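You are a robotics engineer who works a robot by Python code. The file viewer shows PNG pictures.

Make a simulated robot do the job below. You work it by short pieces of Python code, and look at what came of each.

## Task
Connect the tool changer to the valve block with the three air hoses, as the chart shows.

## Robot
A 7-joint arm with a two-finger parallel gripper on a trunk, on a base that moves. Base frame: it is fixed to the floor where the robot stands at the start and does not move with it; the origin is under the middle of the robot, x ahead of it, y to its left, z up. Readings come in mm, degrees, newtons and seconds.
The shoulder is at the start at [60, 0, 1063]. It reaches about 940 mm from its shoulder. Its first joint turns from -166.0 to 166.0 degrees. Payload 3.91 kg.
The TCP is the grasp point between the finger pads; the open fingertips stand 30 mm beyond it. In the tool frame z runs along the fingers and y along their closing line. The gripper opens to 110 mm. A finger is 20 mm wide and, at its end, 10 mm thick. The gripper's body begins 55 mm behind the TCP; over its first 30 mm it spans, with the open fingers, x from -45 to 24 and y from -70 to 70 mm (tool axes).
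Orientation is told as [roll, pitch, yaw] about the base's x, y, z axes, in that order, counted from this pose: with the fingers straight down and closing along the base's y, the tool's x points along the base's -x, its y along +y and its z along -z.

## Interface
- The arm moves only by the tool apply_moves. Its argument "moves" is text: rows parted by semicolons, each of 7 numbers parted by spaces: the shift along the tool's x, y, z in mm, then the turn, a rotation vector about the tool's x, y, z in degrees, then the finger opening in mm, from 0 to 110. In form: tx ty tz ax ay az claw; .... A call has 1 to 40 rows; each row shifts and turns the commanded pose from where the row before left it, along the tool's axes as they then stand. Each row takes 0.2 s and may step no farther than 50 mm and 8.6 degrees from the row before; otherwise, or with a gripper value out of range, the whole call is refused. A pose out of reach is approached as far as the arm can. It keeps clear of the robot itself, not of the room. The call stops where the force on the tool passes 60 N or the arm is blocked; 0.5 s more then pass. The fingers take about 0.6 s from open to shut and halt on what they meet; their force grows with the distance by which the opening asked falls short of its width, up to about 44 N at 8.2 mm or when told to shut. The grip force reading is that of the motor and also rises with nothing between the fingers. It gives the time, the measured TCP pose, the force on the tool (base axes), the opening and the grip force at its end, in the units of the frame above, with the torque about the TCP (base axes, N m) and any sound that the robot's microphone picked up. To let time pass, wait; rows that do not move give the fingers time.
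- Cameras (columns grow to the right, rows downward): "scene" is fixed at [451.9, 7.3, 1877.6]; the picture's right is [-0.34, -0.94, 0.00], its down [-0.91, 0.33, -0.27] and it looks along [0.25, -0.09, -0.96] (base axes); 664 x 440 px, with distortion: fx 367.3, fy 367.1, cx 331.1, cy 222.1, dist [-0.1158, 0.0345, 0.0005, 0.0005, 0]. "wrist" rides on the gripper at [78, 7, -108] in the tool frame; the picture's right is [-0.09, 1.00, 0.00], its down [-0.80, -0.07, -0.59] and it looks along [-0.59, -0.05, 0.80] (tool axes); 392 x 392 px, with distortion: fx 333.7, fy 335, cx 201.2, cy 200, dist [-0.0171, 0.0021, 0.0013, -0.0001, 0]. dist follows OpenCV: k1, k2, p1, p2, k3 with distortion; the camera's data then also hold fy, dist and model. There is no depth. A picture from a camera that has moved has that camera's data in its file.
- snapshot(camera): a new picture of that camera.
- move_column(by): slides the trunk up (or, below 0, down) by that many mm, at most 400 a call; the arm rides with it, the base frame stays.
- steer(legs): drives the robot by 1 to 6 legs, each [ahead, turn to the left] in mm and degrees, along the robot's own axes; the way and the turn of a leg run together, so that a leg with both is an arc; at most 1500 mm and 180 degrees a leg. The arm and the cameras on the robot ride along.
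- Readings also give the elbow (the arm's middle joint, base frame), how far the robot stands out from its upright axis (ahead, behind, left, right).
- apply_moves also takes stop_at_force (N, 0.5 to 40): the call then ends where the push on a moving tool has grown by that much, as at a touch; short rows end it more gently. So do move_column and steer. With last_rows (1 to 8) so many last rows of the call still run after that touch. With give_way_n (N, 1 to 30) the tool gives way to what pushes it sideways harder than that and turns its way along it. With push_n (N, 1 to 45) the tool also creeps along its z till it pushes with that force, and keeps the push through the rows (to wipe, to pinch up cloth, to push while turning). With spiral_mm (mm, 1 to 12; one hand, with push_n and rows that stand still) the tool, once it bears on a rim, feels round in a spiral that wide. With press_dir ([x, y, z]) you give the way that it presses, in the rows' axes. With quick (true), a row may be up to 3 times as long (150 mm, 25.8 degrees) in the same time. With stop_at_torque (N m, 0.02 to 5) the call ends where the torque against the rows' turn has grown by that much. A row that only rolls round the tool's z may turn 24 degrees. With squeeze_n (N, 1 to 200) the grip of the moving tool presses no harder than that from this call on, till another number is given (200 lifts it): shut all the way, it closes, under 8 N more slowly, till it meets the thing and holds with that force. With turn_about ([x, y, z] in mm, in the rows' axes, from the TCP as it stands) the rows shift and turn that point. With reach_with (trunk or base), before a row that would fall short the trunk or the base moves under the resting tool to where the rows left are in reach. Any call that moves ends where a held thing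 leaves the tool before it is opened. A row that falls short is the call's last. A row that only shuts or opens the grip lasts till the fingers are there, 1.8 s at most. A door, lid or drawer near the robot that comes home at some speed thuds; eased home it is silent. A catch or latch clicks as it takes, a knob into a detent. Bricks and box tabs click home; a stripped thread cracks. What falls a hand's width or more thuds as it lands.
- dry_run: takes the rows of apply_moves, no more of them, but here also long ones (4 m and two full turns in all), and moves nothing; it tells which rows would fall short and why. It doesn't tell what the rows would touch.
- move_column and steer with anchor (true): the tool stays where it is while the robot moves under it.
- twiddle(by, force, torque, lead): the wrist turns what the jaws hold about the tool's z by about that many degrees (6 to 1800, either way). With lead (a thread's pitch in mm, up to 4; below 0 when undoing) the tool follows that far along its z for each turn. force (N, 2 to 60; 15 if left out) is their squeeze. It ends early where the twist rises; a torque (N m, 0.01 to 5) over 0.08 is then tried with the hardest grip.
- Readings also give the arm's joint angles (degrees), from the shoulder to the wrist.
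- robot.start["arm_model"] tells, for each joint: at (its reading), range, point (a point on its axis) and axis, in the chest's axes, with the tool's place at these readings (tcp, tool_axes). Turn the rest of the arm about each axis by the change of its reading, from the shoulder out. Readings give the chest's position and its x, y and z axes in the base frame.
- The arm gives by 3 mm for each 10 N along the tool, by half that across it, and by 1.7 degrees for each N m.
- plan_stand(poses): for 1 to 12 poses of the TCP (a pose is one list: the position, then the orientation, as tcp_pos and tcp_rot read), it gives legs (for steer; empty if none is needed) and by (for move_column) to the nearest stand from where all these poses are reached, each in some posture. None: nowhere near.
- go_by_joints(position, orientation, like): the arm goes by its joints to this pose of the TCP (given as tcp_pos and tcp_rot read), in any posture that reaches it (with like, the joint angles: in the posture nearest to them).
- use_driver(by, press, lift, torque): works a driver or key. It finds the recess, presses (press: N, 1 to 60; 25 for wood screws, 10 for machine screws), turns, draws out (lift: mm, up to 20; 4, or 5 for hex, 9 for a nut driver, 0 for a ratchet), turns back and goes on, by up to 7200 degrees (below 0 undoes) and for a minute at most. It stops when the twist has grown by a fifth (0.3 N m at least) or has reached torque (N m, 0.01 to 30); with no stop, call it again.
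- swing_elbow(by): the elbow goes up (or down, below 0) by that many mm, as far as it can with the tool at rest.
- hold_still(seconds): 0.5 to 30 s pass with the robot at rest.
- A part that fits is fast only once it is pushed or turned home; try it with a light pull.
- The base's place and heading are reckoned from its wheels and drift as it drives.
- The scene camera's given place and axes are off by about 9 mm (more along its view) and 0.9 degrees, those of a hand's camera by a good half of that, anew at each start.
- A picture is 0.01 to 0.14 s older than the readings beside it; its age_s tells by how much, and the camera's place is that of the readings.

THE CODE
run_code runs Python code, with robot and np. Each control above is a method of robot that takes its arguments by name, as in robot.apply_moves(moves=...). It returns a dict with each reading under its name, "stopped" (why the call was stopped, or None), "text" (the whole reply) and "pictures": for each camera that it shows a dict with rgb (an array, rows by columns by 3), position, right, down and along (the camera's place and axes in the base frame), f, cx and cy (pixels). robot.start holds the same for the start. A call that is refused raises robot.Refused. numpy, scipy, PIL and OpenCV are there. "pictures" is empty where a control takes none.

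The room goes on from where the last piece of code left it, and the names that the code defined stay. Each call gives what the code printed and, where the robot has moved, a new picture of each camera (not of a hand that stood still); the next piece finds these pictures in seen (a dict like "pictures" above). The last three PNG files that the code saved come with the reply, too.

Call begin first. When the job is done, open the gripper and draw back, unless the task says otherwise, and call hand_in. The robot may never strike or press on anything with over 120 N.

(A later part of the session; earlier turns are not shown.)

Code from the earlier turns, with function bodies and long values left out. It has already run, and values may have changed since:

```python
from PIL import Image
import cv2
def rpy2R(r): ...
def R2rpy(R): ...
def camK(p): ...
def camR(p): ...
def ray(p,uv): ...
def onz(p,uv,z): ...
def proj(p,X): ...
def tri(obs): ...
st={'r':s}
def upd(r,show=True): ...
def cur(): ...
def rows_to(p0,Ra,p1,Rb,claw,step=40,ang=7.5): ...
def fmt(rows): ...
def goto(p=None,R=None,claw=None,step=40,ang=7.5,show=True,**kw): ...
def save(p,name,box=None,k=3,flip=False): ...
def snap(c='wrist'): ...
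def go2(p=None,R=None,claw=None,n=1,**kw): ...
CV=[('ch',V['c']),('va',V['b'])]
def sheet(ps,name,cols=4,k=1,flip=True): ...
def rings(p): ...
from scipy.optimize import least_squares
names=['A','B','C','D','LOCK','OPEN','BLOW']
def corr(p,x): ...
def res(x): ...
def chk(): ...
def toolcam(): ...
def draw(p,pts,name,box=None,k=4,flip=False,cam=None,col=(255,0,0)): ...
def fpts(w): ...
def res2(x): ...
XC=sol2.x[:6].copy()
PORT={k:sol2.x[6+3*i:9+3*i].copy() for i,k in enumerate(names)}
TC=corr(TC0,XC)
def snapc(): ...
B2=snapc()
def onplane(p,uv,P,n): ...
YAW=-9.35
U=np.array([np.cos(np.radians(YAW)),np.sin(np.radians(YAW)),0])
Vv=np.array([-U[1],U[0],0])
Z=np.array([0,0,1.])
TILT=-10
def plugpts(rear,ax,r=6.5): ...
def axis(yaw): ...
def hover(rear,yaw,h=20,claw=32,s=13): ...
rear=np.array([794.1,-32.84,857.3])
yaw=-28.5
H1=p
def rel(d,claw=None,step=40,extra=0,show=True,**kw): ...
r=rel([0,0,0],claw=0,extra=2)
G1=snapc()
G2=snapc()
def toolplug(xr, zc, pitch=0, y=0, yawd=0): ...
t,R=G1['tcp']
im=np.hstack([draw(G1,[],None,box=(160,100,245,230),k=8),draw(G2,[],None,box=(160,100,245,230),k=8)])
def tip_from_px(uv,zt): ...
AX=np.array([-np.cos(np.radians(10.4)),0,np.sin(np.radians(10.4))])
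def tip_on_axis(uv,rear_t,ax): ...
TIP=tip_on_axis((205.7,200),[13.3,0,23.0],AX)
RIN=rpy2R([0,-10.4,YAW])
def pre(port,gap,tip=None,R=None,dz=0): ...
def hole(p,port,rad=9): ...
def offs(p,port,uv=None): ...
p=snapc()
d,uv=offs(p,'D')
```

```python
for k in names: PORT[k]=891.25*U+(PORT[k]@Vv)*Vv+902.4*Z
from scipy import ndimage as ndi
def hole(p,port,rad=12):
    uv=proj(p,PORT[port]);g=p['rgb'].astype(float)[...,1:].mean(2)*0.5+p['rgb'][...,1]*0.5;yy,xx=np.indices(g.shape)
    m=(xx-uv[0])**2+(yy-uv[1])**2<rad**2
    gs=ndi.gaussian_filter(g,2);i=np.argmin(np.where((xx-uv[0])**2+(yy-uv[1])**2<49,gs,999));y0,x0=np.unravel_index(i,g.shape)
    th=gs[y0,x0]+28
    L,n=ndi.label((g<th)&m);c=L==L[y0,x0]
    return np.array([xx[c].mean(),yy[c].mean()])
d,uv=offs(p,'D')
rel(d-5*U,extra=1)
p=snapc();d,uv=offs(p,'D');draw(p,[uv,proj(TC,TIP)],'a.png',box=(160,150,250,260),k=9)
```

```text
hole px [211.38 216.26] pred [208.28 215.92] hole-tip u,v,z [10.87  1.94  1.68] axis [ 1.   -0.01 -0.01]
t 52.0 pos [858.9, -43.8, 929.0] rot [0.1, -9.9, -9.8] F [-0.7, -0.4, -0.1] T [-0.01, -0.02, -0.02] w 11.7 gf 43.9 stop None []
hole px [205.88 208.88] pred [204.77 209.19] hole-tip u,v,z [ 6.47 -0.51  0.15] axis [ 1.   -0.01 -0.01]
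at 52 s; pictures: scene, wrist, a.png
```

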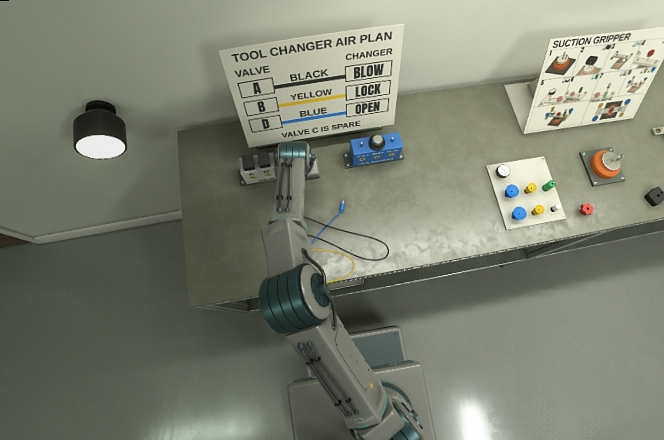

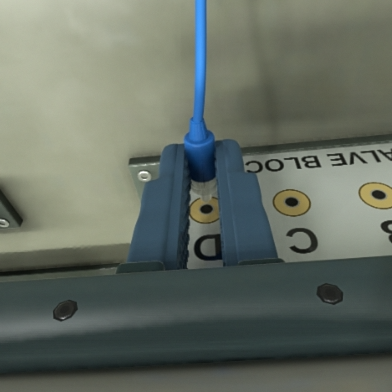

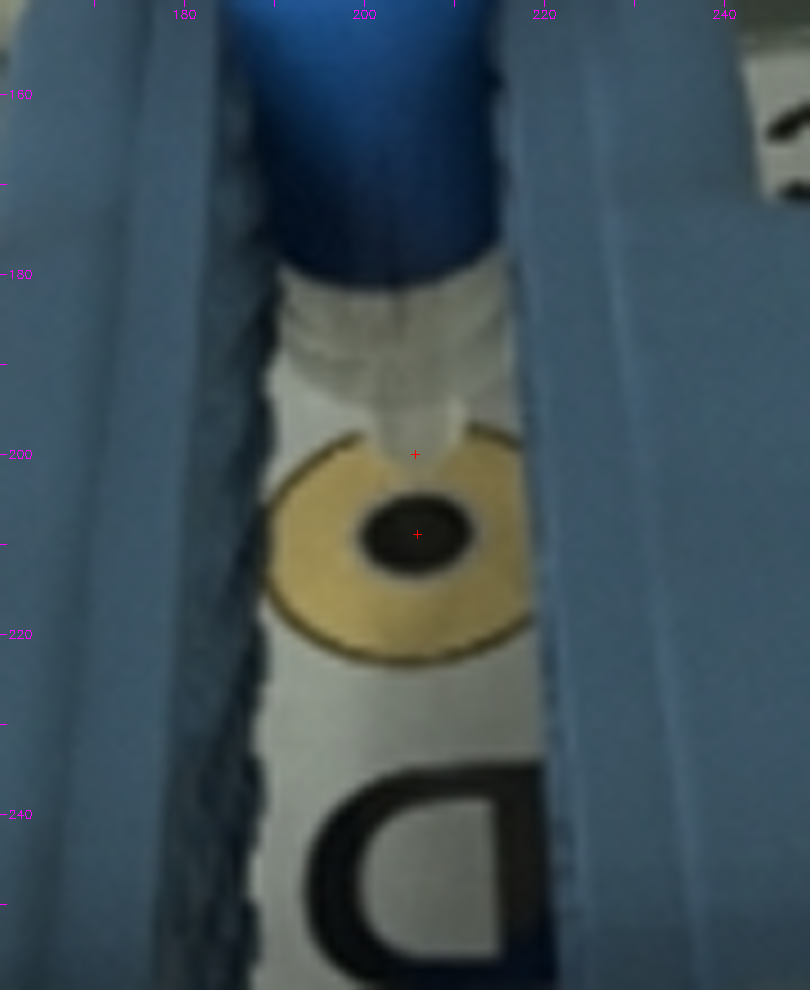

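```python
BF=np.array([U,Vv,Z])
def status(r,port):
    t,R=cur();tip=t+R@TIP-PORT[port];F=BF@np.array(r['ft_force'])
    snd=[l for l in r['text'].split('\n') if any(w in l.lower() for w in('sound','click','heard','thud','micro'))]
    print('tip',BF@tip,'F',F,'T',BF@np.array(r['wrist_torque']),'w',r['grip_width'],r['stopped'] or '',snd)
    return F,snd
def creep(port,n,fmax,ds=1.0):
    for i in range(n):
        r=rel(ds*U,extra=3,show=False);F,snd=status(r,port)
        if np.linalg.norm(F)>fmax or r['stopped'] or snd: break
    return r
rel(-0.4*Vv+2*U,show=False)
creep('D',14,6)
p=snapc();draw(p,[proj(TC,TIP)],'a.png',box=(160,110,250,240),k=8)
```

```text
tip [-2.97  1.38  0.27] F [-0.1  -0.02  0.9 ] T [0. 0. 0.] w 11.7  []
tip [-3.05  1.27  1.57] F [-0.11  0.08 -0.2 ] T [0.02 0.03 0.  ] w 11.7  []
tip [-1.46  1.43  1.07] F [ 0.41 -1.25 -0.9 ] T [-0.03 -0.    0.  ] w 11.7  []
tip [2.25 0.42 0.37] F [-0.8   0.58  0.  ] T [-0.01  0.03  0.02] w 11.7  []
tip [2.47 0.35 0.17] F [ 0.15 -0.28  0.4 ] T [-0.01 -0.    0.02] w 11.7  []
tip [ 3.08 -0.26  2.47] F [ 1.    0.06 -0.4 ] T [-0.02  0.04  0.  ] w 11.7  []
tip [3.05 0.25 1.72] F [-1.74  0.73  0.  ] T [ 0.02 -0.01  0.01] w 11.7  []
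tip [3.15 0.27 1.72] F [-1.84 -0.51 -0.2 ] T [0.02 0.03 0.03] w 11.7  []
tip [3.2  0.29 1.57] F [-5.59 -0.52  1.6 ] T [-0.01  0.1   0.01] w 11.7  []
tip [3.28 0.17 1.22] F [-6.33  0.28  0.7 ] T [0.04 0.16 0.04] w 11.7  []
at 62 s; pictures: scene, wrist, a.png
```

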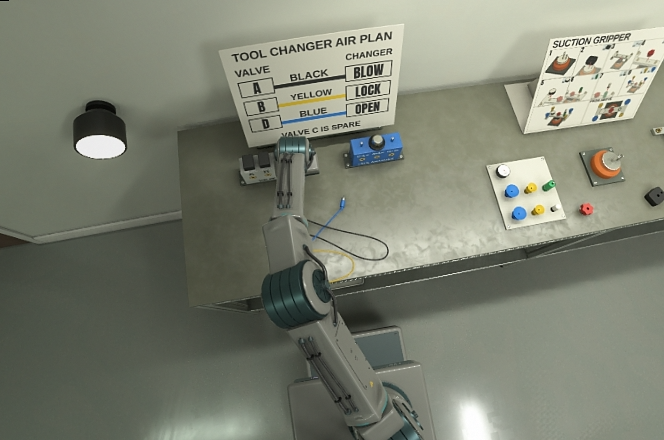

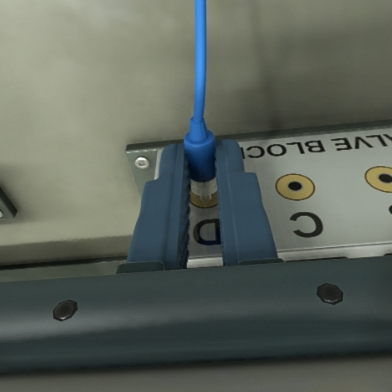

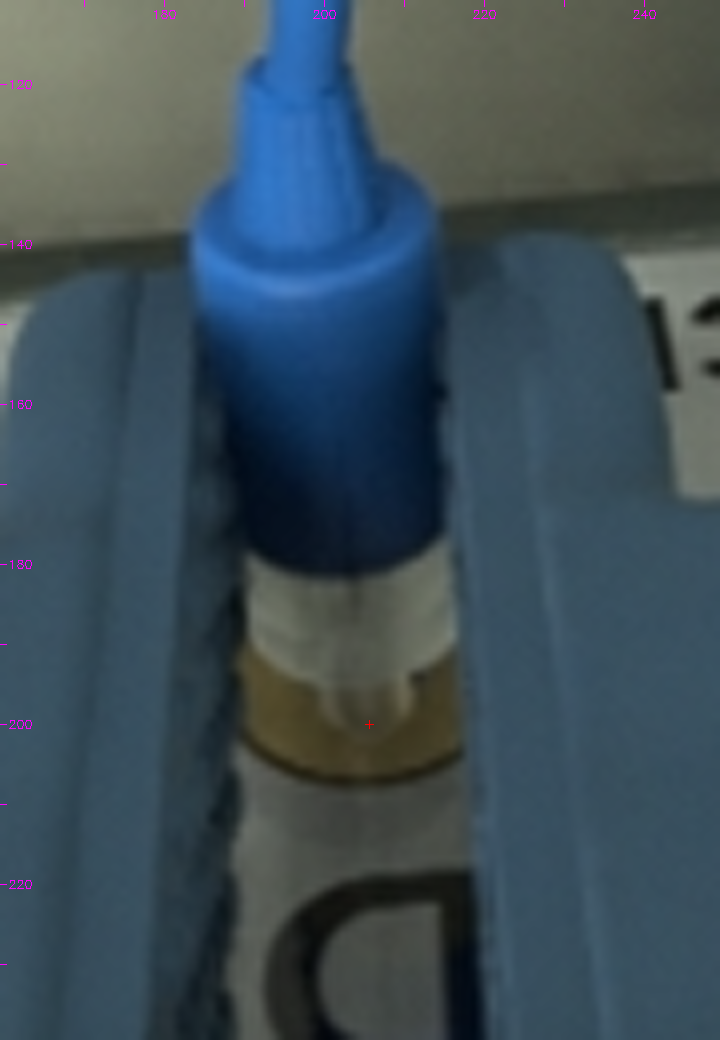

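```python
def zoom(p,box=(185,170,225,215),k=20,name=None):
    q=dict(p);x0,y0,x1,y1=box;c=p['rgb'][y0:y1,x0:x1].astype(float);lo,hi=np.percentile(c,1),np.percentile(c,99.7)
    q['rgb']=np.clip((p['rgb']-lo)/(hi-lo)*255,0,255).astype(np.uint8)
    return draw(q,[],name,box=box,k=k)
Image.fromarray(np.hstack([zoom(G2),zoom(p)])).save('a.png')
print([(o[0],) for o in rings(p)],proj(p,PORT['C']),proj(p,PORT['D']))
```

```text
[(array([294.48, 185.71]),)] [294.05 184.36] [204.01 192.18]
at 62 s; pictures: a.png
```

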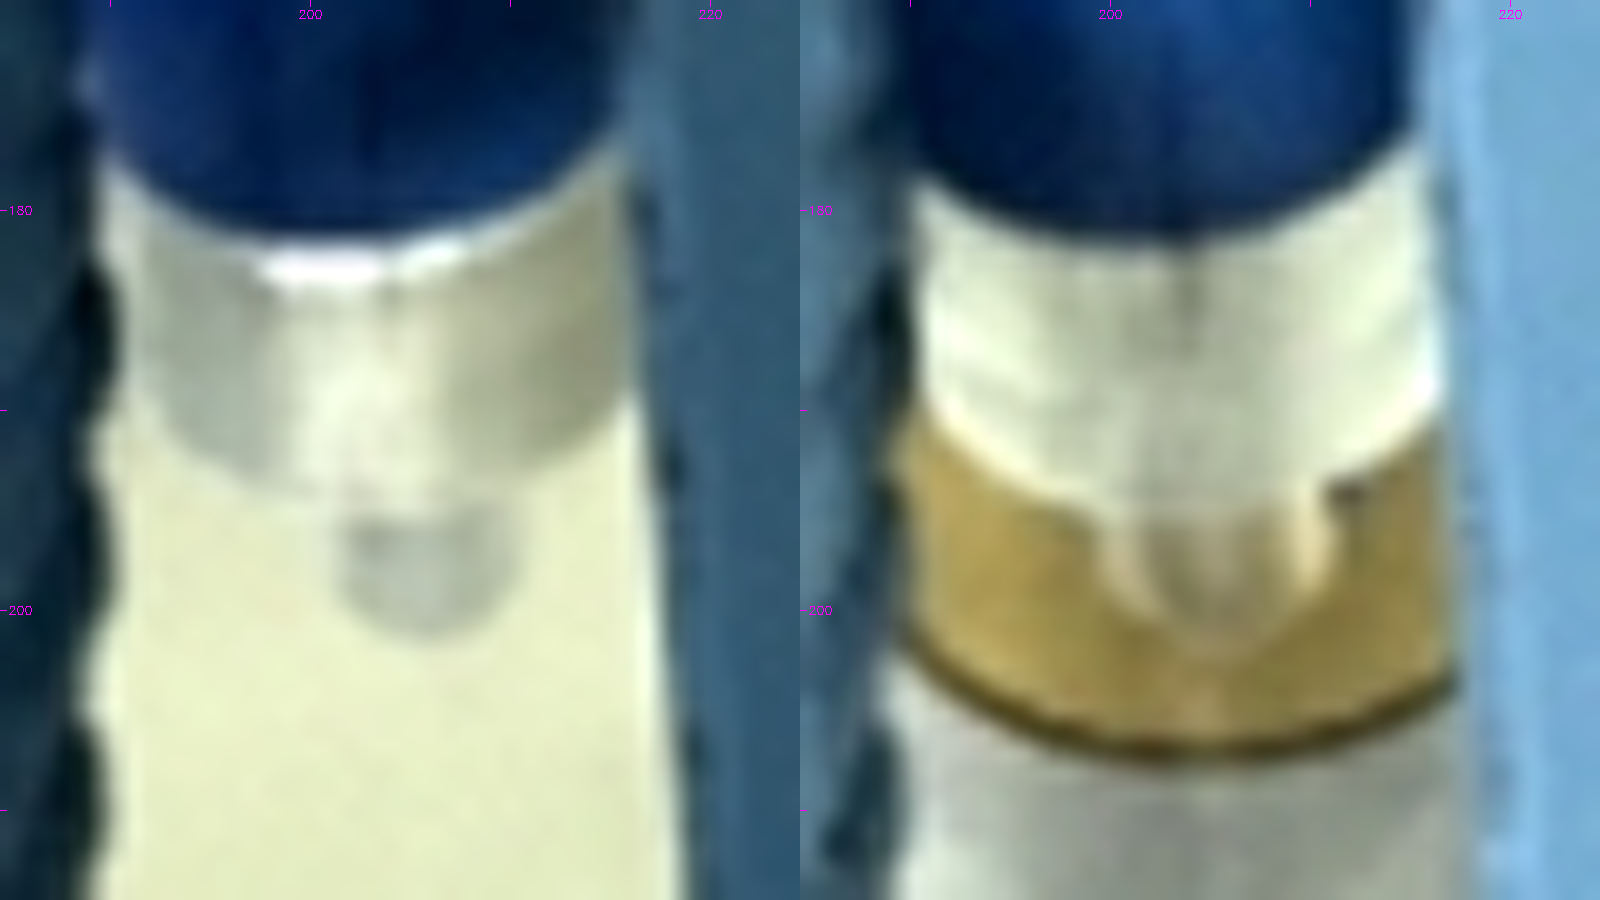

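```python
Rw=camR(p)@camR(TC).T
Tw=onplane(p,(205.7,200.3),PORT['D'],U);Hw=onplane(p,(204.4,193.5),PORT['D'],U)
print(BF@(Hw-Tw));TIPn=TC['position']+Rw.T@(Tw-p['position']);print(TIP,TIPn)
TIP=TIPn
rel(-8*U,extra=2)
p=snapc();d,uv=offs(p,'D')
rel(d-4*U,extra=2)
p=snapc();d,uv=offs(p,'D');draw(p,[uv,proj(TC,TIP)],'a.png',box=(160,150,250,260),k=9)
```

```text
[-0.   -0.51 -4.7 ]
[-24.46  -0.25  29.93] [-20.28   0.04  23.97]
t 62.7 pos [863.7, -46.1, 929.9] rot [0.0, -10.1, -9.8] F [0.1, 0.5, 1.2] T [0.03, -0.04, 0.01] w 11.7 gf 44.5 stop None []
hole px [211.49 202.44] pred [207.37 198.67] hole-tip u,v,z [ 7.15  2.44 -4.98] axis [ 1.   -0.01 -0.  ]
t 63.5 pos [869.7, -45.4, 923.8] rot [0.0, -10.1, -9.8] F [-1.0, 0.1, -0.2] T [0.01, -0.02, -0.02] w 11.7 gf 44.0 stop None []
hole px [202.43 204.23] pred [198.56 199.46] hole-tip u,v,z [ 1.47 -1.76  1.01] axis [ 1.   -0.01 -0.01]
at 64 s; pictures: scene, wrist, a.png
```

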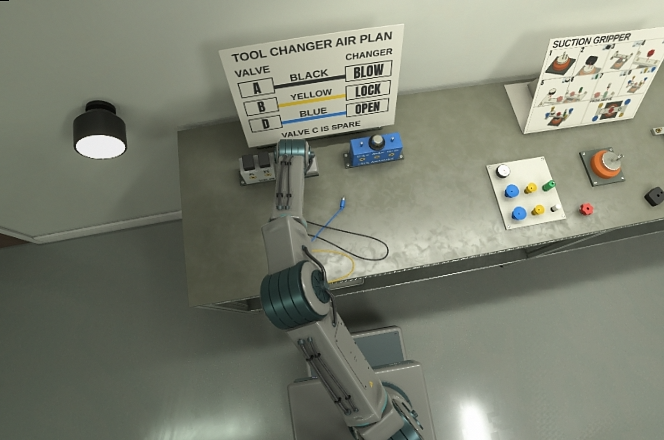

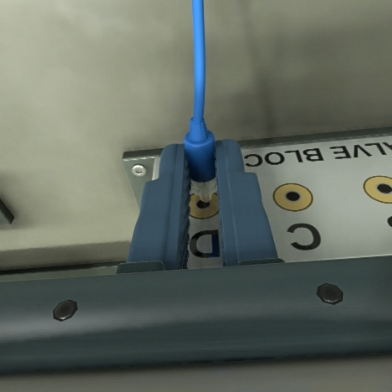

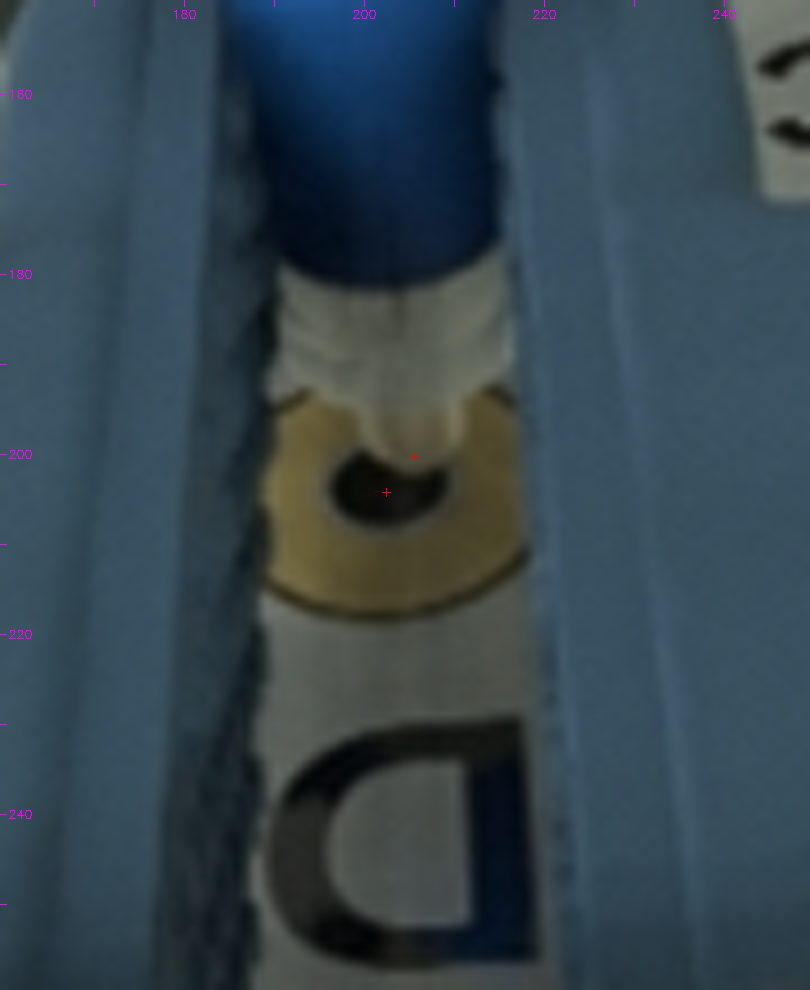

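```python
MASK=np.ones((392,392),np.uint8)
cv2.fillPoly(MASK,[np.array([(157,140),(192,140),(192,200),(189,275),(116,275),(140,180),(155,175)]),np.array([(212,135),(243,135),(247,168),(259,168),(282,270),(220,270),(216,200)]),np.array([(180,0),(220,0),(220,196),(213,196),(212,204),(199,204),(198,197),(180,192)]),np.array([(0,277),(392,252),(392,392),(0,392)])],0)
def ringfit(p,mask=MASK,rr=None,ports=None,verbose=True,freeR=False):
    q=dict(p);im=p['rgb'].astype(np.float32);red=ndi.gaussian_filter(im[...,0],0.5);gold=ndi.gaussian_filter((im[...,0]-im[...,2])/(im[...,0]+10),0.7)
    rr=rr or RR;tot=np.zeros(3)
    for it,wd in enumerate((3.5,2.0,1.0,0.7)):
        pts=[]
        for k in (ports or names):
            c=proj(q,PORT[k])
            if (PORT[k]-q['position'])@q['along']<50 or not(-15<c[0]<407 and 0<c[1]<275): continue
            rad=np.arange(rr-wd,rr+wd,0.05)
            for a in np.radians(np.arange(0,360,6)):
                e=np.cos(a)*Vv+np.sin(a)*Z;uv=proj(q,PORT[k]+np.outer(rad,e))
                prof=ndi.map_coordinates(red,[uv[:,1],uv[:,0]],order=1,mode='nearest');gr=np.gradient(ndi.gaussian_filter1d(prof,4))
                gg=ndi.map_coordinates(gold,[uv[:,1],uv[:,0]],order=1,mode='nearest')
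                i=np.argmin(gr)
                if i<2 or i>len(rad)-3: continue
                u=uv[i];ui=proj(q,PORT[k]+(rad[i]-1.2)*e)
                if not(2<u[0]<389 and 2<u[1]<389 and 2<ui[0]<389): continue
                if mask is not None and not(mask[int(u[1]+.5),int(u[0]+.5)] and mask[int(ui[1]+.5),int(ui[0]+.5)]): continue
                if gold[int(ui[1]+.5),int(ui[0]+.5)]<0.25 or gr[i]>-0.4: continue
                pts.append((k,ray(q,u)[1]))
        if len(pts)<12: print('ringfit failed');return None
        D=np.array([d for k,d in pts]);P=np.array([PORT[k] for k,d in pts]);o0=q['position'].copy()
        def f(x):
            o=o0+x[:3];X=o+D*(((P-o)@U)/(D@U))[:,None]
            return np.r_[(np.linalg.norm(X-P,axis=1)-rr-(x[3] if freeR else 0)),(tot+x[:3])*0.12,x[3]*1e-3]
        so=least_squares(f,np.zeros(4),loss='cauchy',f_scale=0.2)
        q['position']=o0+so.x[:3];tot+=so.x[:3]
    if verbose: print('  ringfit n',{k:sum(1 for kk,_ in pts if kk==k) for k in set(k for k,_ in pts)},'shift',BF@tot,'mad',np.median(abs(so.fun[:-4])).round(3),'R',(rr+so.x[3]).round(2))
    return q
RR=8.9
import time;t0=time.time()
for i in (0,1,2,5,9,12): ringfit(corr(CV[i][1],XC),mask=None,freeR=True)
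print(time.time()-t0)
q=ringfit(p,freeR=True)
```

```text
ringfit n {'BLOW': 49, 'OPEN': 54, 'LOCK': 55} shift [-0.51 -0.44  0.26] mad 0.052 R 8.74
  ringfit n {'C': 60, 'D': 60, 'A': 60, 'B': 59} shift [-0.61  0.66 -0.05] mad 0.048 R 8.55
  ringfit n {'BLOW': 60, 'OPEN': 60, 'LOCK': 60} shift [-1.89 -0.11 -0.32] mad 0.053 R 8.74
  ringfit n {'BLOW': 60, 'OPEN': 60, 'LOCK': 60} shift [0.43 0.28 0.59] mad 0.057 R 8.74
  ringfit n {'C': 60, 'D': 60, 'A': 38, 'B': 60} shift [-0.59 -0.59  0.1 ] mad 0.033 R 8.57
  ringfit n {'C': 60, 'D': 60, 'A': 42, 'B': 60} shift [-0.34  0.42  0.23] mad 0.042 R 8.56
2.1745896339416504
  ringfit n {'C': 60, 'D': 15, 'B': 35} shift [-2.7  -1.67 -0.6 ] mad 0.039 R 8.61
at 64 s; pictures: none, as the robot has not moved
```

```python
LOG=[]
def look(port,tag='',verbose=False):
    p=snapc();isv=port in 'ABCD' and len(port)==1
    q=ringfit(p,rr=8.58 if isv else 8.74,ports=names[:4] if isv else names[4:],verbose=verbose,mask=MASK)
    Rw=camR(q)@camR(TC).T;tw=q['position']+Rw@(TIP-TC['position'])
    e=BF@(tw-PORT[port]);print(tag,'VIS tip-hole u,v,z',e,'axis',(BF@Rw@AX).round(3).tolist(),'holepx',proj(q,PORT[port]))
    LOG.append(q);return e,q
e,q=look('D')
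rel(-e[1]*Vv-e[2]*Z,extra=2,show=False);e,q=look('D')
```

```text
VIS tip-hole u,v,z [-4.19  1.91  1.78] axis [1.0, -0.007, -0.006] holepx [202.52 203.83]
 VIS tip-hole u,v,z [-4.56  0.12  0.67] axis [1.0, -0.008, -0.005] holepx [206.28 205.71]
at 64 s; pictures: scene, wrist
```

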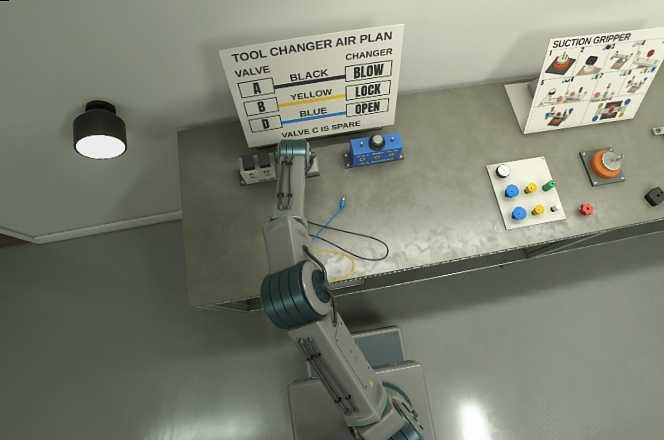

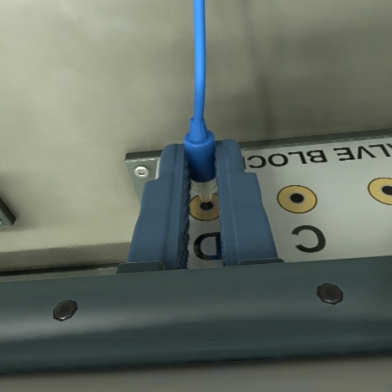

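```python
def creep(port,n,fmax,ds=1.0,corr_until=-1.0):
    e=None
    for i in range(n):
        d=ds*U
        if e is not None and e[0]<corr_until: d=d-0.7*(e[1]*Vv+e[2]*Z)
        r=rel(d,extra=3,show=False);F=BF@np.array(r['ft_force'])
        snd=[l for l in r['text'].split('\n') if any(w in l.lower() for w in('sound','click','heard','thud','micro'))]
        e,q=look(port,'F %s %s %s'%(F,r['stopped'] or '',snd or ''))
        if np.linalg.norm(F)>fmax or r['stopped'] or snd: break
    return e,q
rel(-0.5*Z,show=False)
e,q=creep('D',14,6)
zoom(q,name='a.png');
```

```text
F [-0.62  0.1   0.2 ]   VIS tip-hole u,v,z [-3.28  0.01  0.24] axis [1.0, -0.007, -0.008] holepx [206.25 204.57]
F [-0.16 -0.23  0.4 ]   VIS tip-hole u,v,z [-2.2  -0.03  0.04] axis [1.0, -0.008, -0.005] holepx [206.22 203.35]
F [-2.5  -0.21  0.2 ]   VIS tip-hole u,v,z [-1.75  0.02  0.08] axis [1.0, -0.007, -0.006] holepx [206.02 202.66]
F [-2.04 -0.54  0.4 ]   VIS tip-hole u,v,z [-1.39  0.02  0.69] axis [1.0, -0.007, -0.006] holepx [205.88 201.24]
F [-5.97  1.15  1.6 ]   VIS tip-hole u,v,z [-1.39 -0.04  0.74] axis [1.0, -0.008, -0.008] holepx [206.02 201.14]
at 69 s; pictures: scene, wrist, a.png
```

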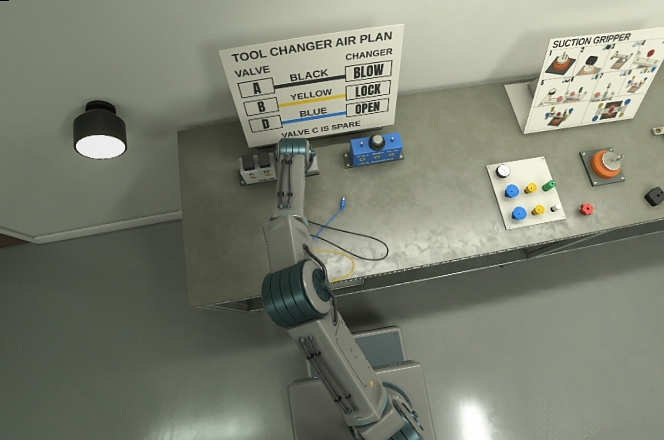

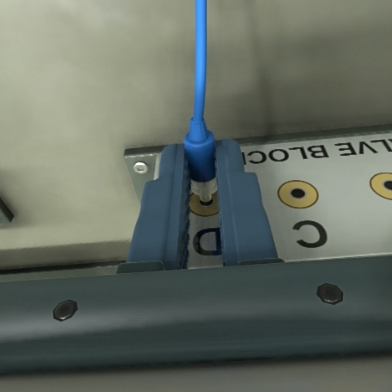

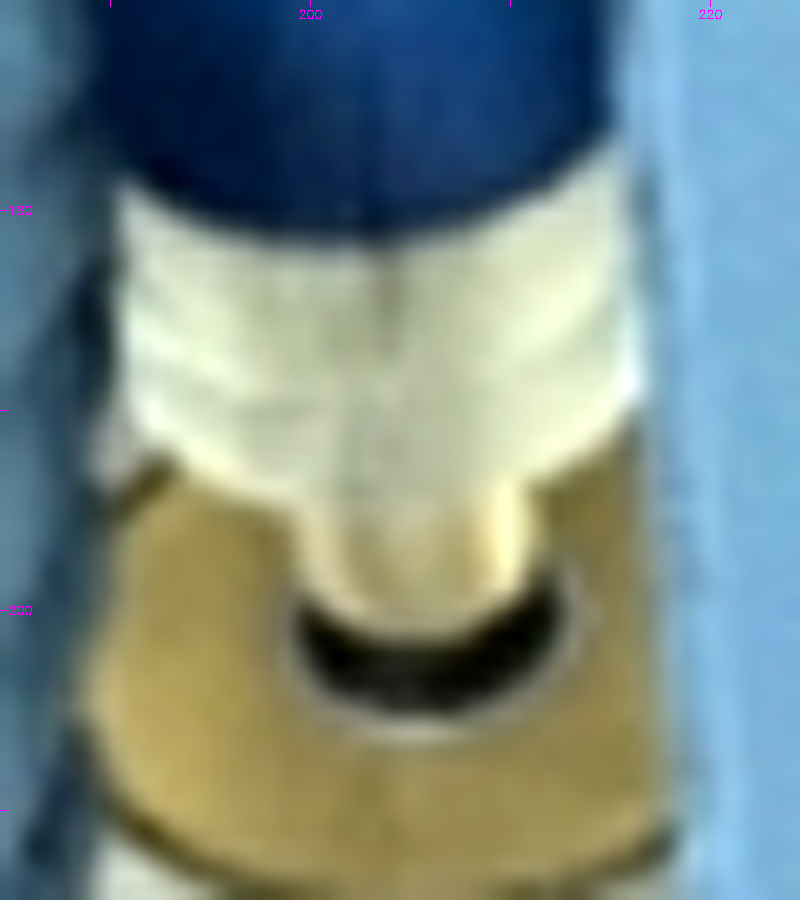

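```python
q=LOG[-3];Rw=camR(q)@camR(TC).T
Tw=onplane(q,(205.6,199.0),PORT['D']+0.2*U,U);TIP=TC['position']+Rw.T@(Tw-q['position']);print(TIP)
rel(-5*U,extra=2,show=False);e,q=look('D')
rel(-e[1]*Vv-e[2]*Z,extra=2,show=False);e,q=look('D')
e,q=creep('D',14,6,corr_until=-0.8)
zoom(q,name='a.png');
```

```text
[-21.7   -0.08  27.01]
 VIS tip-hole u,v,z [-2.36 -0.71 -3.34] axis [1.0, -0.009, -0.007] holepx [207.71 207.1 ]
 VIS tip-hole u,v,z [-2.09  0.77 -0.54] axis [1.0, -0.007, -0.006] holepx [204.51 202.81]
F [-0.28  0.46 -0.4 ]   VIS tip-hole u,v,z [-1.07  0.78 -0.81] axis [1.0, -0.008, -0.003] holepx [204.3  201.83]
F [ 0.74 -0.18  0.2 ]   VIS tip-hole u,v,z [-1.07  0.83  0.26] axis [1.0, -0.009, -0.004] holepx [204.12 200.25]
F [-0.26  0.97 -0.2 ]   VIS tip-hole u,v,z [-0.13  0.07 -0.27] axis [1.0, -0.007, -0.007] holepx [205.54 199.56]
F [-1.97  0.89  0.6 ]   VIS tip-hole u,v,z [ 1.07  0.13 -0.44] axis [1.0, -0.007, -0.008] holepx [205.16 198.17]
F [-2.76  0.76  0.3 ]   VIS tip-hole u,v,z [ 1.17  0.09 -0.31] axis [1.0, -0.007, -0.009] holepx [205.27 197.79]
F [-4.14  1.14  0.4 ]   VIS tip-hole u,v,z [ 1.77  0.03 -0.28] axis [1.0, -0.006, -0.01] holepx [205.29 196.9 ]
F [-5.27  1.26  0.  ]   VIS tip-hole u,v,z [ 2.71  0.   -0.14] axis [1.0, -0.007, -0.012] holepx [205.12 195.34]
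F [-4.88  1.93 -1.  ]   VIS tip-hole u,v,z [ 2.67 -0.01 -0.12] axis [1.0, -0.007, -0.012] holepx [205.16 195.39]
F [-8.14  0.79  0.2 ]   VIS tip-hole u,v,z [ 3.36  0.02 -0.12] axis [1.0, -0.007, -0.014] holepx [204.92 194.37]
at 79 s; pictures: scene, wrist, a.png
```

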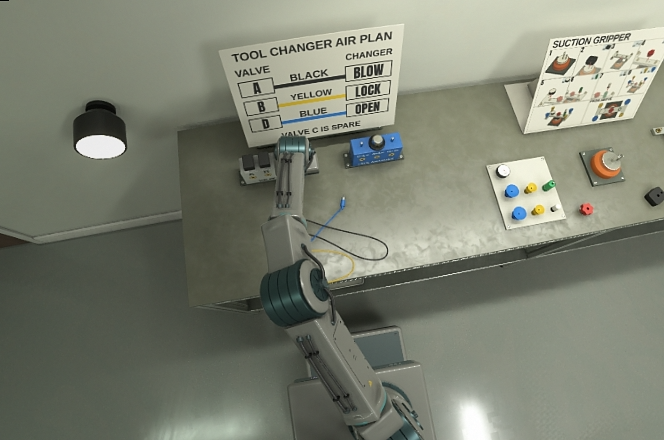

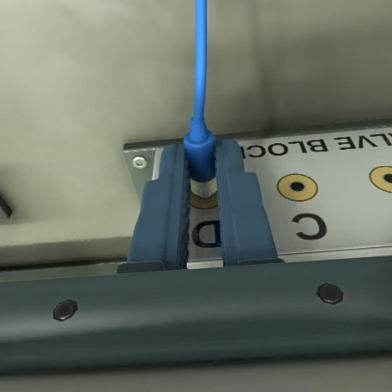

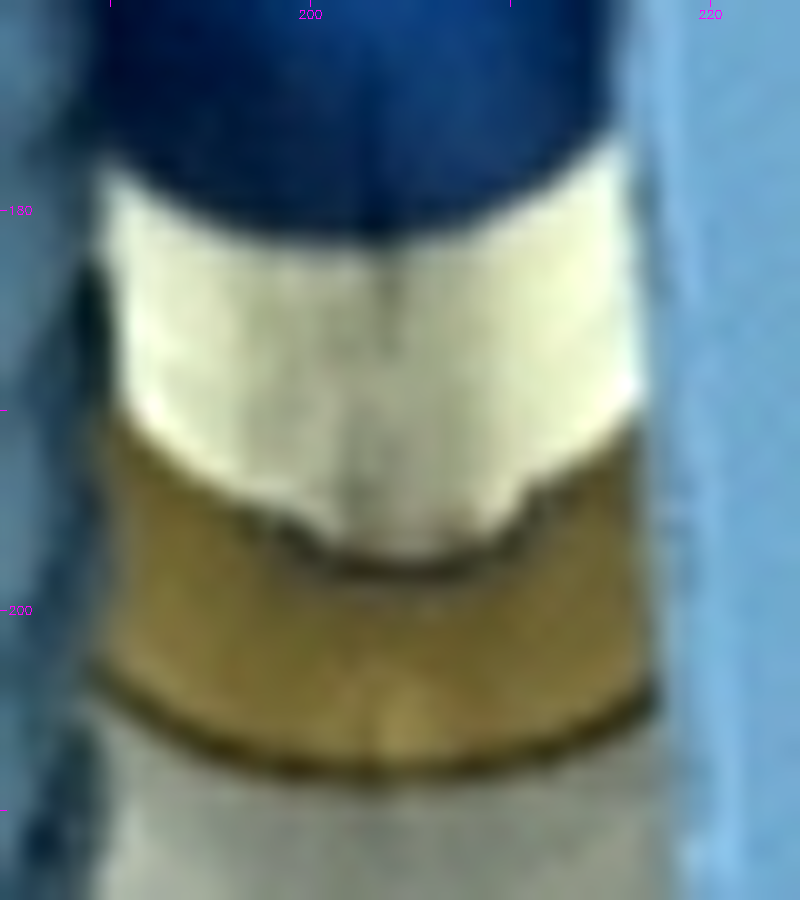

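```python
e,q=creep('D',14,22,corr_until=-0.8)
print(st['r']['text'])
Image.fromarray(np.hstack([zoom(q),draw(q,[],None,box=(160,110,240,210),k=9)])).save('a.png')
```

```text
F [-9.27  0.91  0.3 ]   VIS tip-hole u,v,z [ 4.24  0.11 -0.27] axis [1.0, -0.006, -0.016] holepx [204.6  193.31]
F [-10.68   0.88  -0.6 ]   VIS tip-hole u,v,z [ 4.45  0.11 -0.28] axis [1.0, -0.006, -0.017] holepx [204.59 192.98]
F [-11.26   1.29   0.7 ]   VIS tip-hole u,v,z [ 4.79  0.08 -0.25] axis [1.0, -0.006, -0.019] holepx [204.56 192.44]
F [-9.76  0.82  0.1 ]   VIS tip-hole u,v,z [ 7.12 -0.01 -0.17] axis [1.0, -0.006, -0.014] holepx [204.31 188.87]
F [-8.58  1.02  0.1 ]  ['heard: snap'] VIS tip-hole u,v,z [ 8.1   0.06 -0.24] axis [1.0, -0.006, -0.016] holepx [204.03 187.47]
time: 83.2
tcp_pos: [877.9, -47.7, 923.7]
tcp_rot: [0.1, -9.5, -9.6]
ft_force: [-8.3, 2.4, 0.1]
mean force: [-8.46, 2.34, 0.51]
wrist_torque: [0.04, 0.18, 0.02]
grip_width: 11.7
grip_force: 43.8
joint angles: [-27.5, 55.7, -33.5, 69.0, 32.3, 54.5, -9.2]
elbow: [527.6, 41.9, 1252.9]
joints allow a turn about the tool's z of: [190.0, -210.0]
trunk travel left (down, up): [-508.0, 102.0]
robot x, y, heading: [141.3, -24.7, -10.2]
stands out: [760.0, 257.0, 258.0, 258.0]
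chest position: [145.2, -26.8, 1063.8]
chest axes: [[0.9835, -0.1808, 0.0008], [0.1808, 0.9835, -0.0002], [-0.0007, 0.0004, 1.0]]
heard: snap
at 83 s; pictures: scene, wrist, a.png
```

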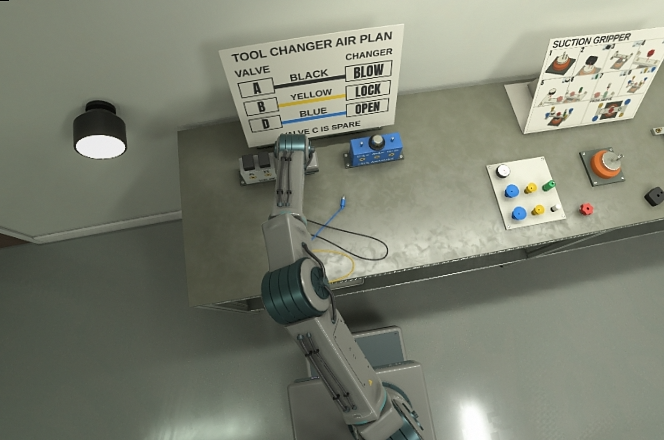

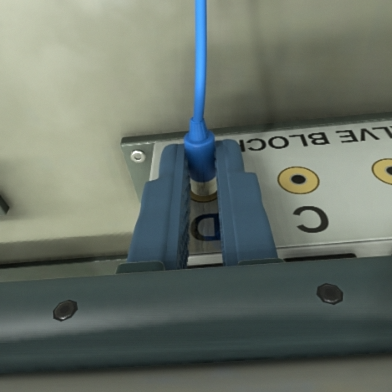

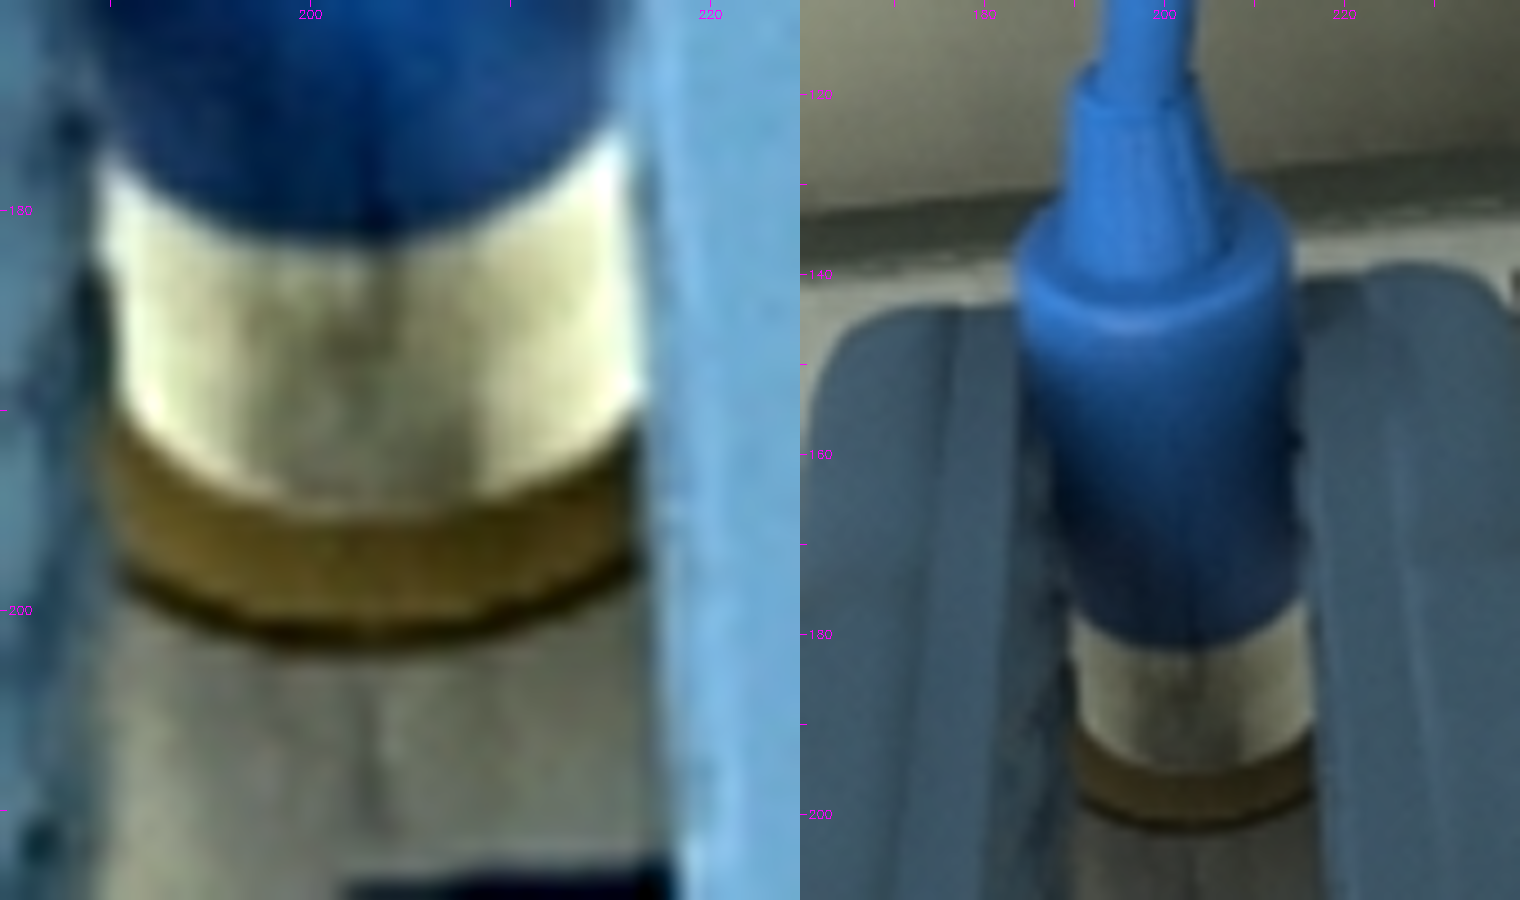

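```python
e,q=creep('D',5,15,corr_until=-0.8)
def tug(port,lim=4,n=16):
    for i in range(n):
        F=BF@np.array(st['r']['ft_force'])
        ds=2.0 if F[0]<-6 else 1.0
        r=rel(-ds*U,extra=3,show=False);F=BF@np.array(r['ft_force'])
        e,q=look(port,'pull F %s %s'%(F,r.get('heard','')))
        if F[0]>lim or e[0]<6: break
    return e,q
e,q=tug('D')
```

```text
F [-7.82  1.35  0.6 ]   VIS tip-hole u,v,z [ 8.6   0.05 -0.23] axis [1.0, -0.006, -0.016] holepx [203.92 186.72]
F [-12.23   0.42   0.7 ]   VIS tip-hole u,v,z [ 8.8   0.01 -0.14] axis [1.0, -0.009, -0.021] holepx [203.87 186.2 ]
F [-15.78   1.05   2.7 ]   VIS tip-hole u,v,z [ 8.89  0.05 -0.22] axis [1.0, -0.006, -0.02] holepx [203.82 186.17]
pull F [-10.46   0.1    2.4 ]  VIS tip-hole u,v,z [ 8.9   0.04 -0.07] axis [1.0, -0.007, -0.018] holepx [203.84 186.  ]
pull F [-5.1   0.17  2.4 ]  VIS tip-hole u,v,z [ 9.06  0.08 -0.25] axis [1.0, -0.004, -0.009] holepx [203.76 186.1 ]
pull F [-3.14 -0.01  0.1 ]  VIS tip-hole u,v,z [ 9.08  0.09 -0.28] axis [1.0, -0.005, -0.008] holepx [203.72 186.14]
pull F [-3.19 -0.32  0.7 ]  VIS tip-hole u,v,z [ 9.07  0.09 -0.28] axis [1.0, -0.005, -0.007] holepx [203.73 186.16]
pull F [1.89 0.82 0.2 ]  VIS tip-hole u,v,z [ 8.81  0.03 -0.15] axis [1.0, -0.005, -0.003] holepx [203.9  186.44]
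pull F [ 5.82  2.18 -0.5 ]  VIS tip-hole u,v,z [ 8.72  0.02 -0.01] axis [1.0, -0.006, 0.001] holepx [203.96 186.42]
at 92 s; pictures: scene, wrist
```

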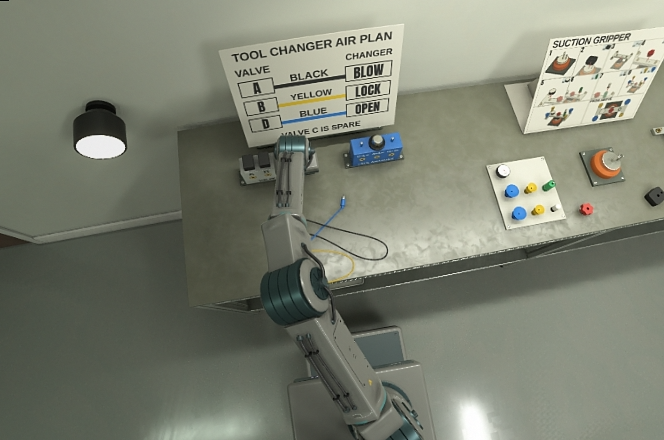

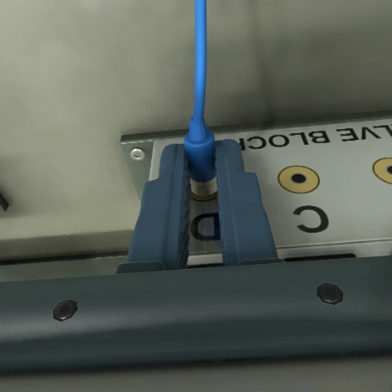

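```python
def release(port):
    for i in range(5):
        r=rel(1.0*U,extra=3,show=False);F=BF@np.array(r['ft_force'])
        if F[0]<-1.5: break
    e,q=look(port,'before release F %s'%F)
    rel([0,0,0],claw=26,extra=2)
    rel(20*Z-4*U,step=7)
    rel(50*Z-30*U,step=20)
REF=dict(G=G2,TIP=TIP.copy())
release('D')
goto([760,-90,1010],[0,0,-20],claw=70);O1=snapc();draw(O1,[],'a.png',k=3)
```

```text
before release F [-1.71  2.35  1.3 ] VIS tip-hole u,v,z [ 8.86  0.05 -0.17] axis [1.0, -0.006, -0.006] holepx [203.84 186.36]
t 95.3 pos [880.5, -50.0, 924.8] rot [-0.1, -10.0, -9.7] F [-0.1, 0.3, 0.2] T [-0.01, 0.02, 0.02] w 25.8 gf 0.2 stop None []
t 96.4 pos [876.5, -48.9, 944.0] rot [-0.1, -10.1, -9.7] F [-0.6, 0.5, 0.2] T [-0.01, 0.0, 0.01] w 25.8 gf 0.2 stop None []
t 97.4 pos [845.5, -42.0, 993.9] rot [-0.1, -10.1, -9.7] F [0.1, -0.4, 0.5] T [0.01, 0.01, -0.02] w 25.8 gf 0.1 stop None []
t 98.5 pos [757.9, -91.5, 1013.0] rot [-0.2, -0.2, -19.8] F [0.0, 0.5, 0.9] T [0.01, 0.0, 0.03] w 70.7 gf 0.0 stop None []
at 98 s; pictures: scene, wrist, a.png
```

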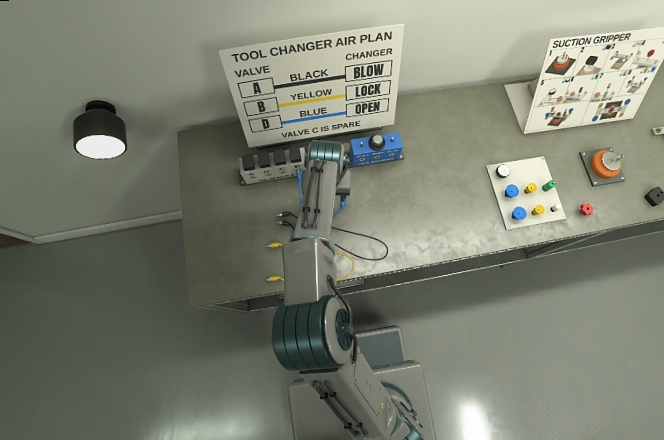

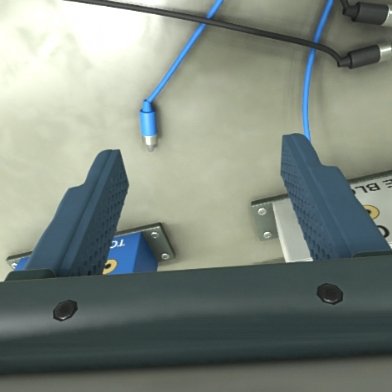

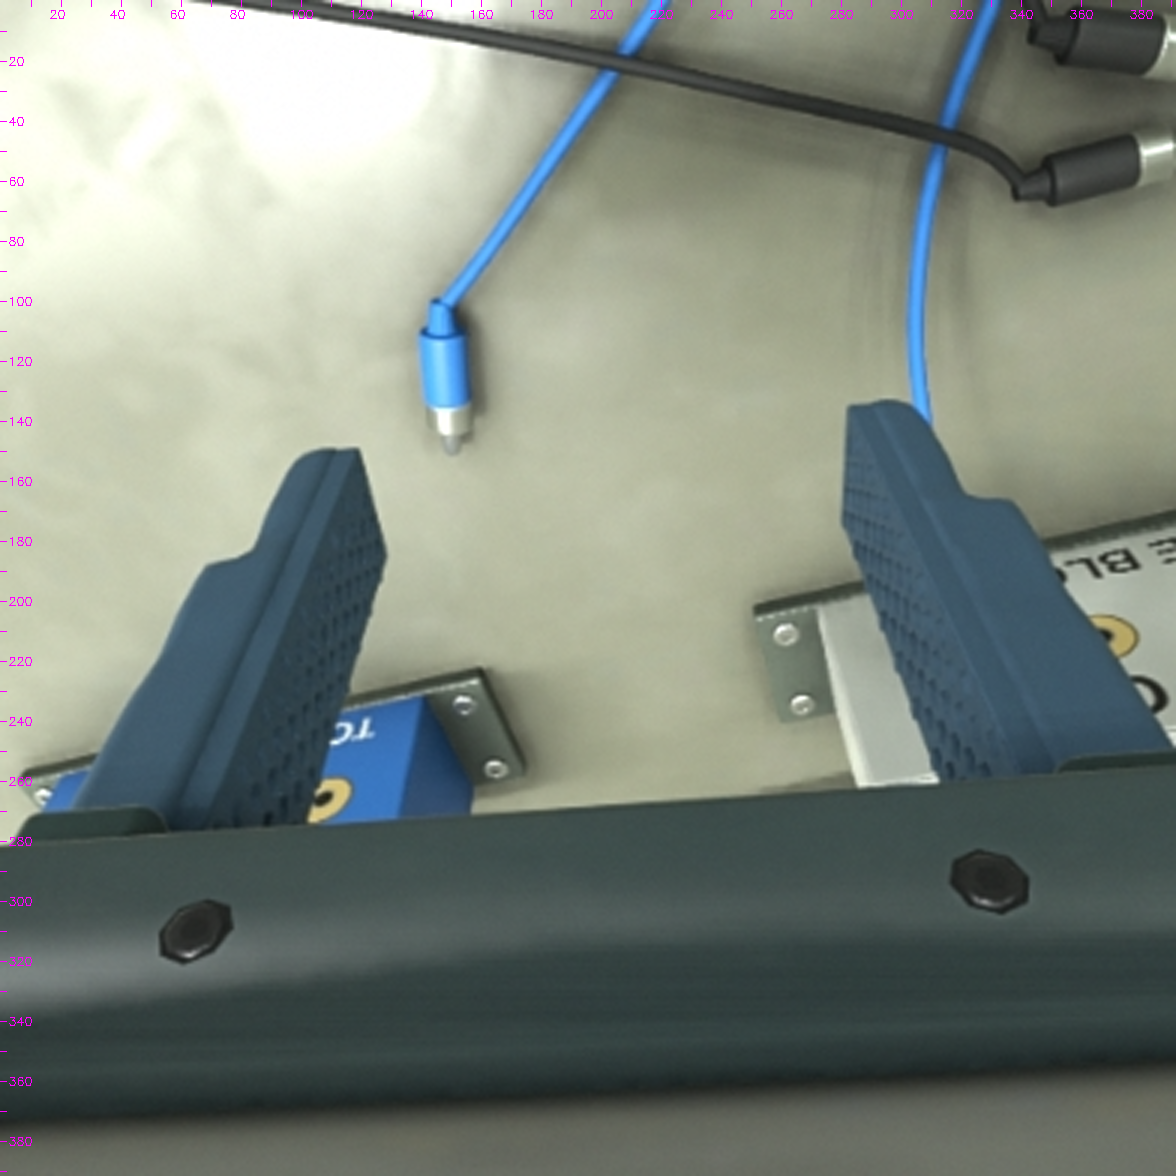

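```python
ZP=859.0;ZG=23.3
def plug_from(p,uvr,uvf):
    a=onz(p,uvr,ZP);b=onz(p,uvf,ZP);d=b-a;yaw=np.degrees(np.arctan2(d[1],d[0]));print('rear',a,'len',np.linalg.norm(d).round(1),'yaw',yaw.round(1));return a,yaw
print(plug_from(B2,(233.2,138.3),(229.7,181)),plug_from(H1,(198.5,108.5),(202.5,157.5)))
rear,yaw=plug_from(O1,(147.3,110.3),(149.5,142.3))
hover(rear,yaw,h=22,s=13.5)
p=snapc();draw(p,proj(p,plugpts(rear,axis(yaw))),'a.png',box=(130,80,280,230),k=7);H1=p
```

```text
rear [793.8  -32.87 859.  ] len 28.7 yaw -28.4
rear [793.88 -32.76 859.  ] len 28.9 yaw -30.1
(array([793.8 , -32.87, 859.  ]), np.float64(-28.355736514076252)) (array([793.88, -32.76, 859.  ]), np.float64(-30.133210633821673))
rear [ 762.87 -140.82  859.  ] len 28.3 yaw -26.8
t 100.3 pos [771.2, -146.0, 904.1] rot [0.1, -10.0, -26.7] F [0.3, -0.4, 0.1] T [-0.01, 0.02, 0.0] w 32.2 gf 0.1 stop None []
at 100 s; pictures: scene, wrist, a.png
```

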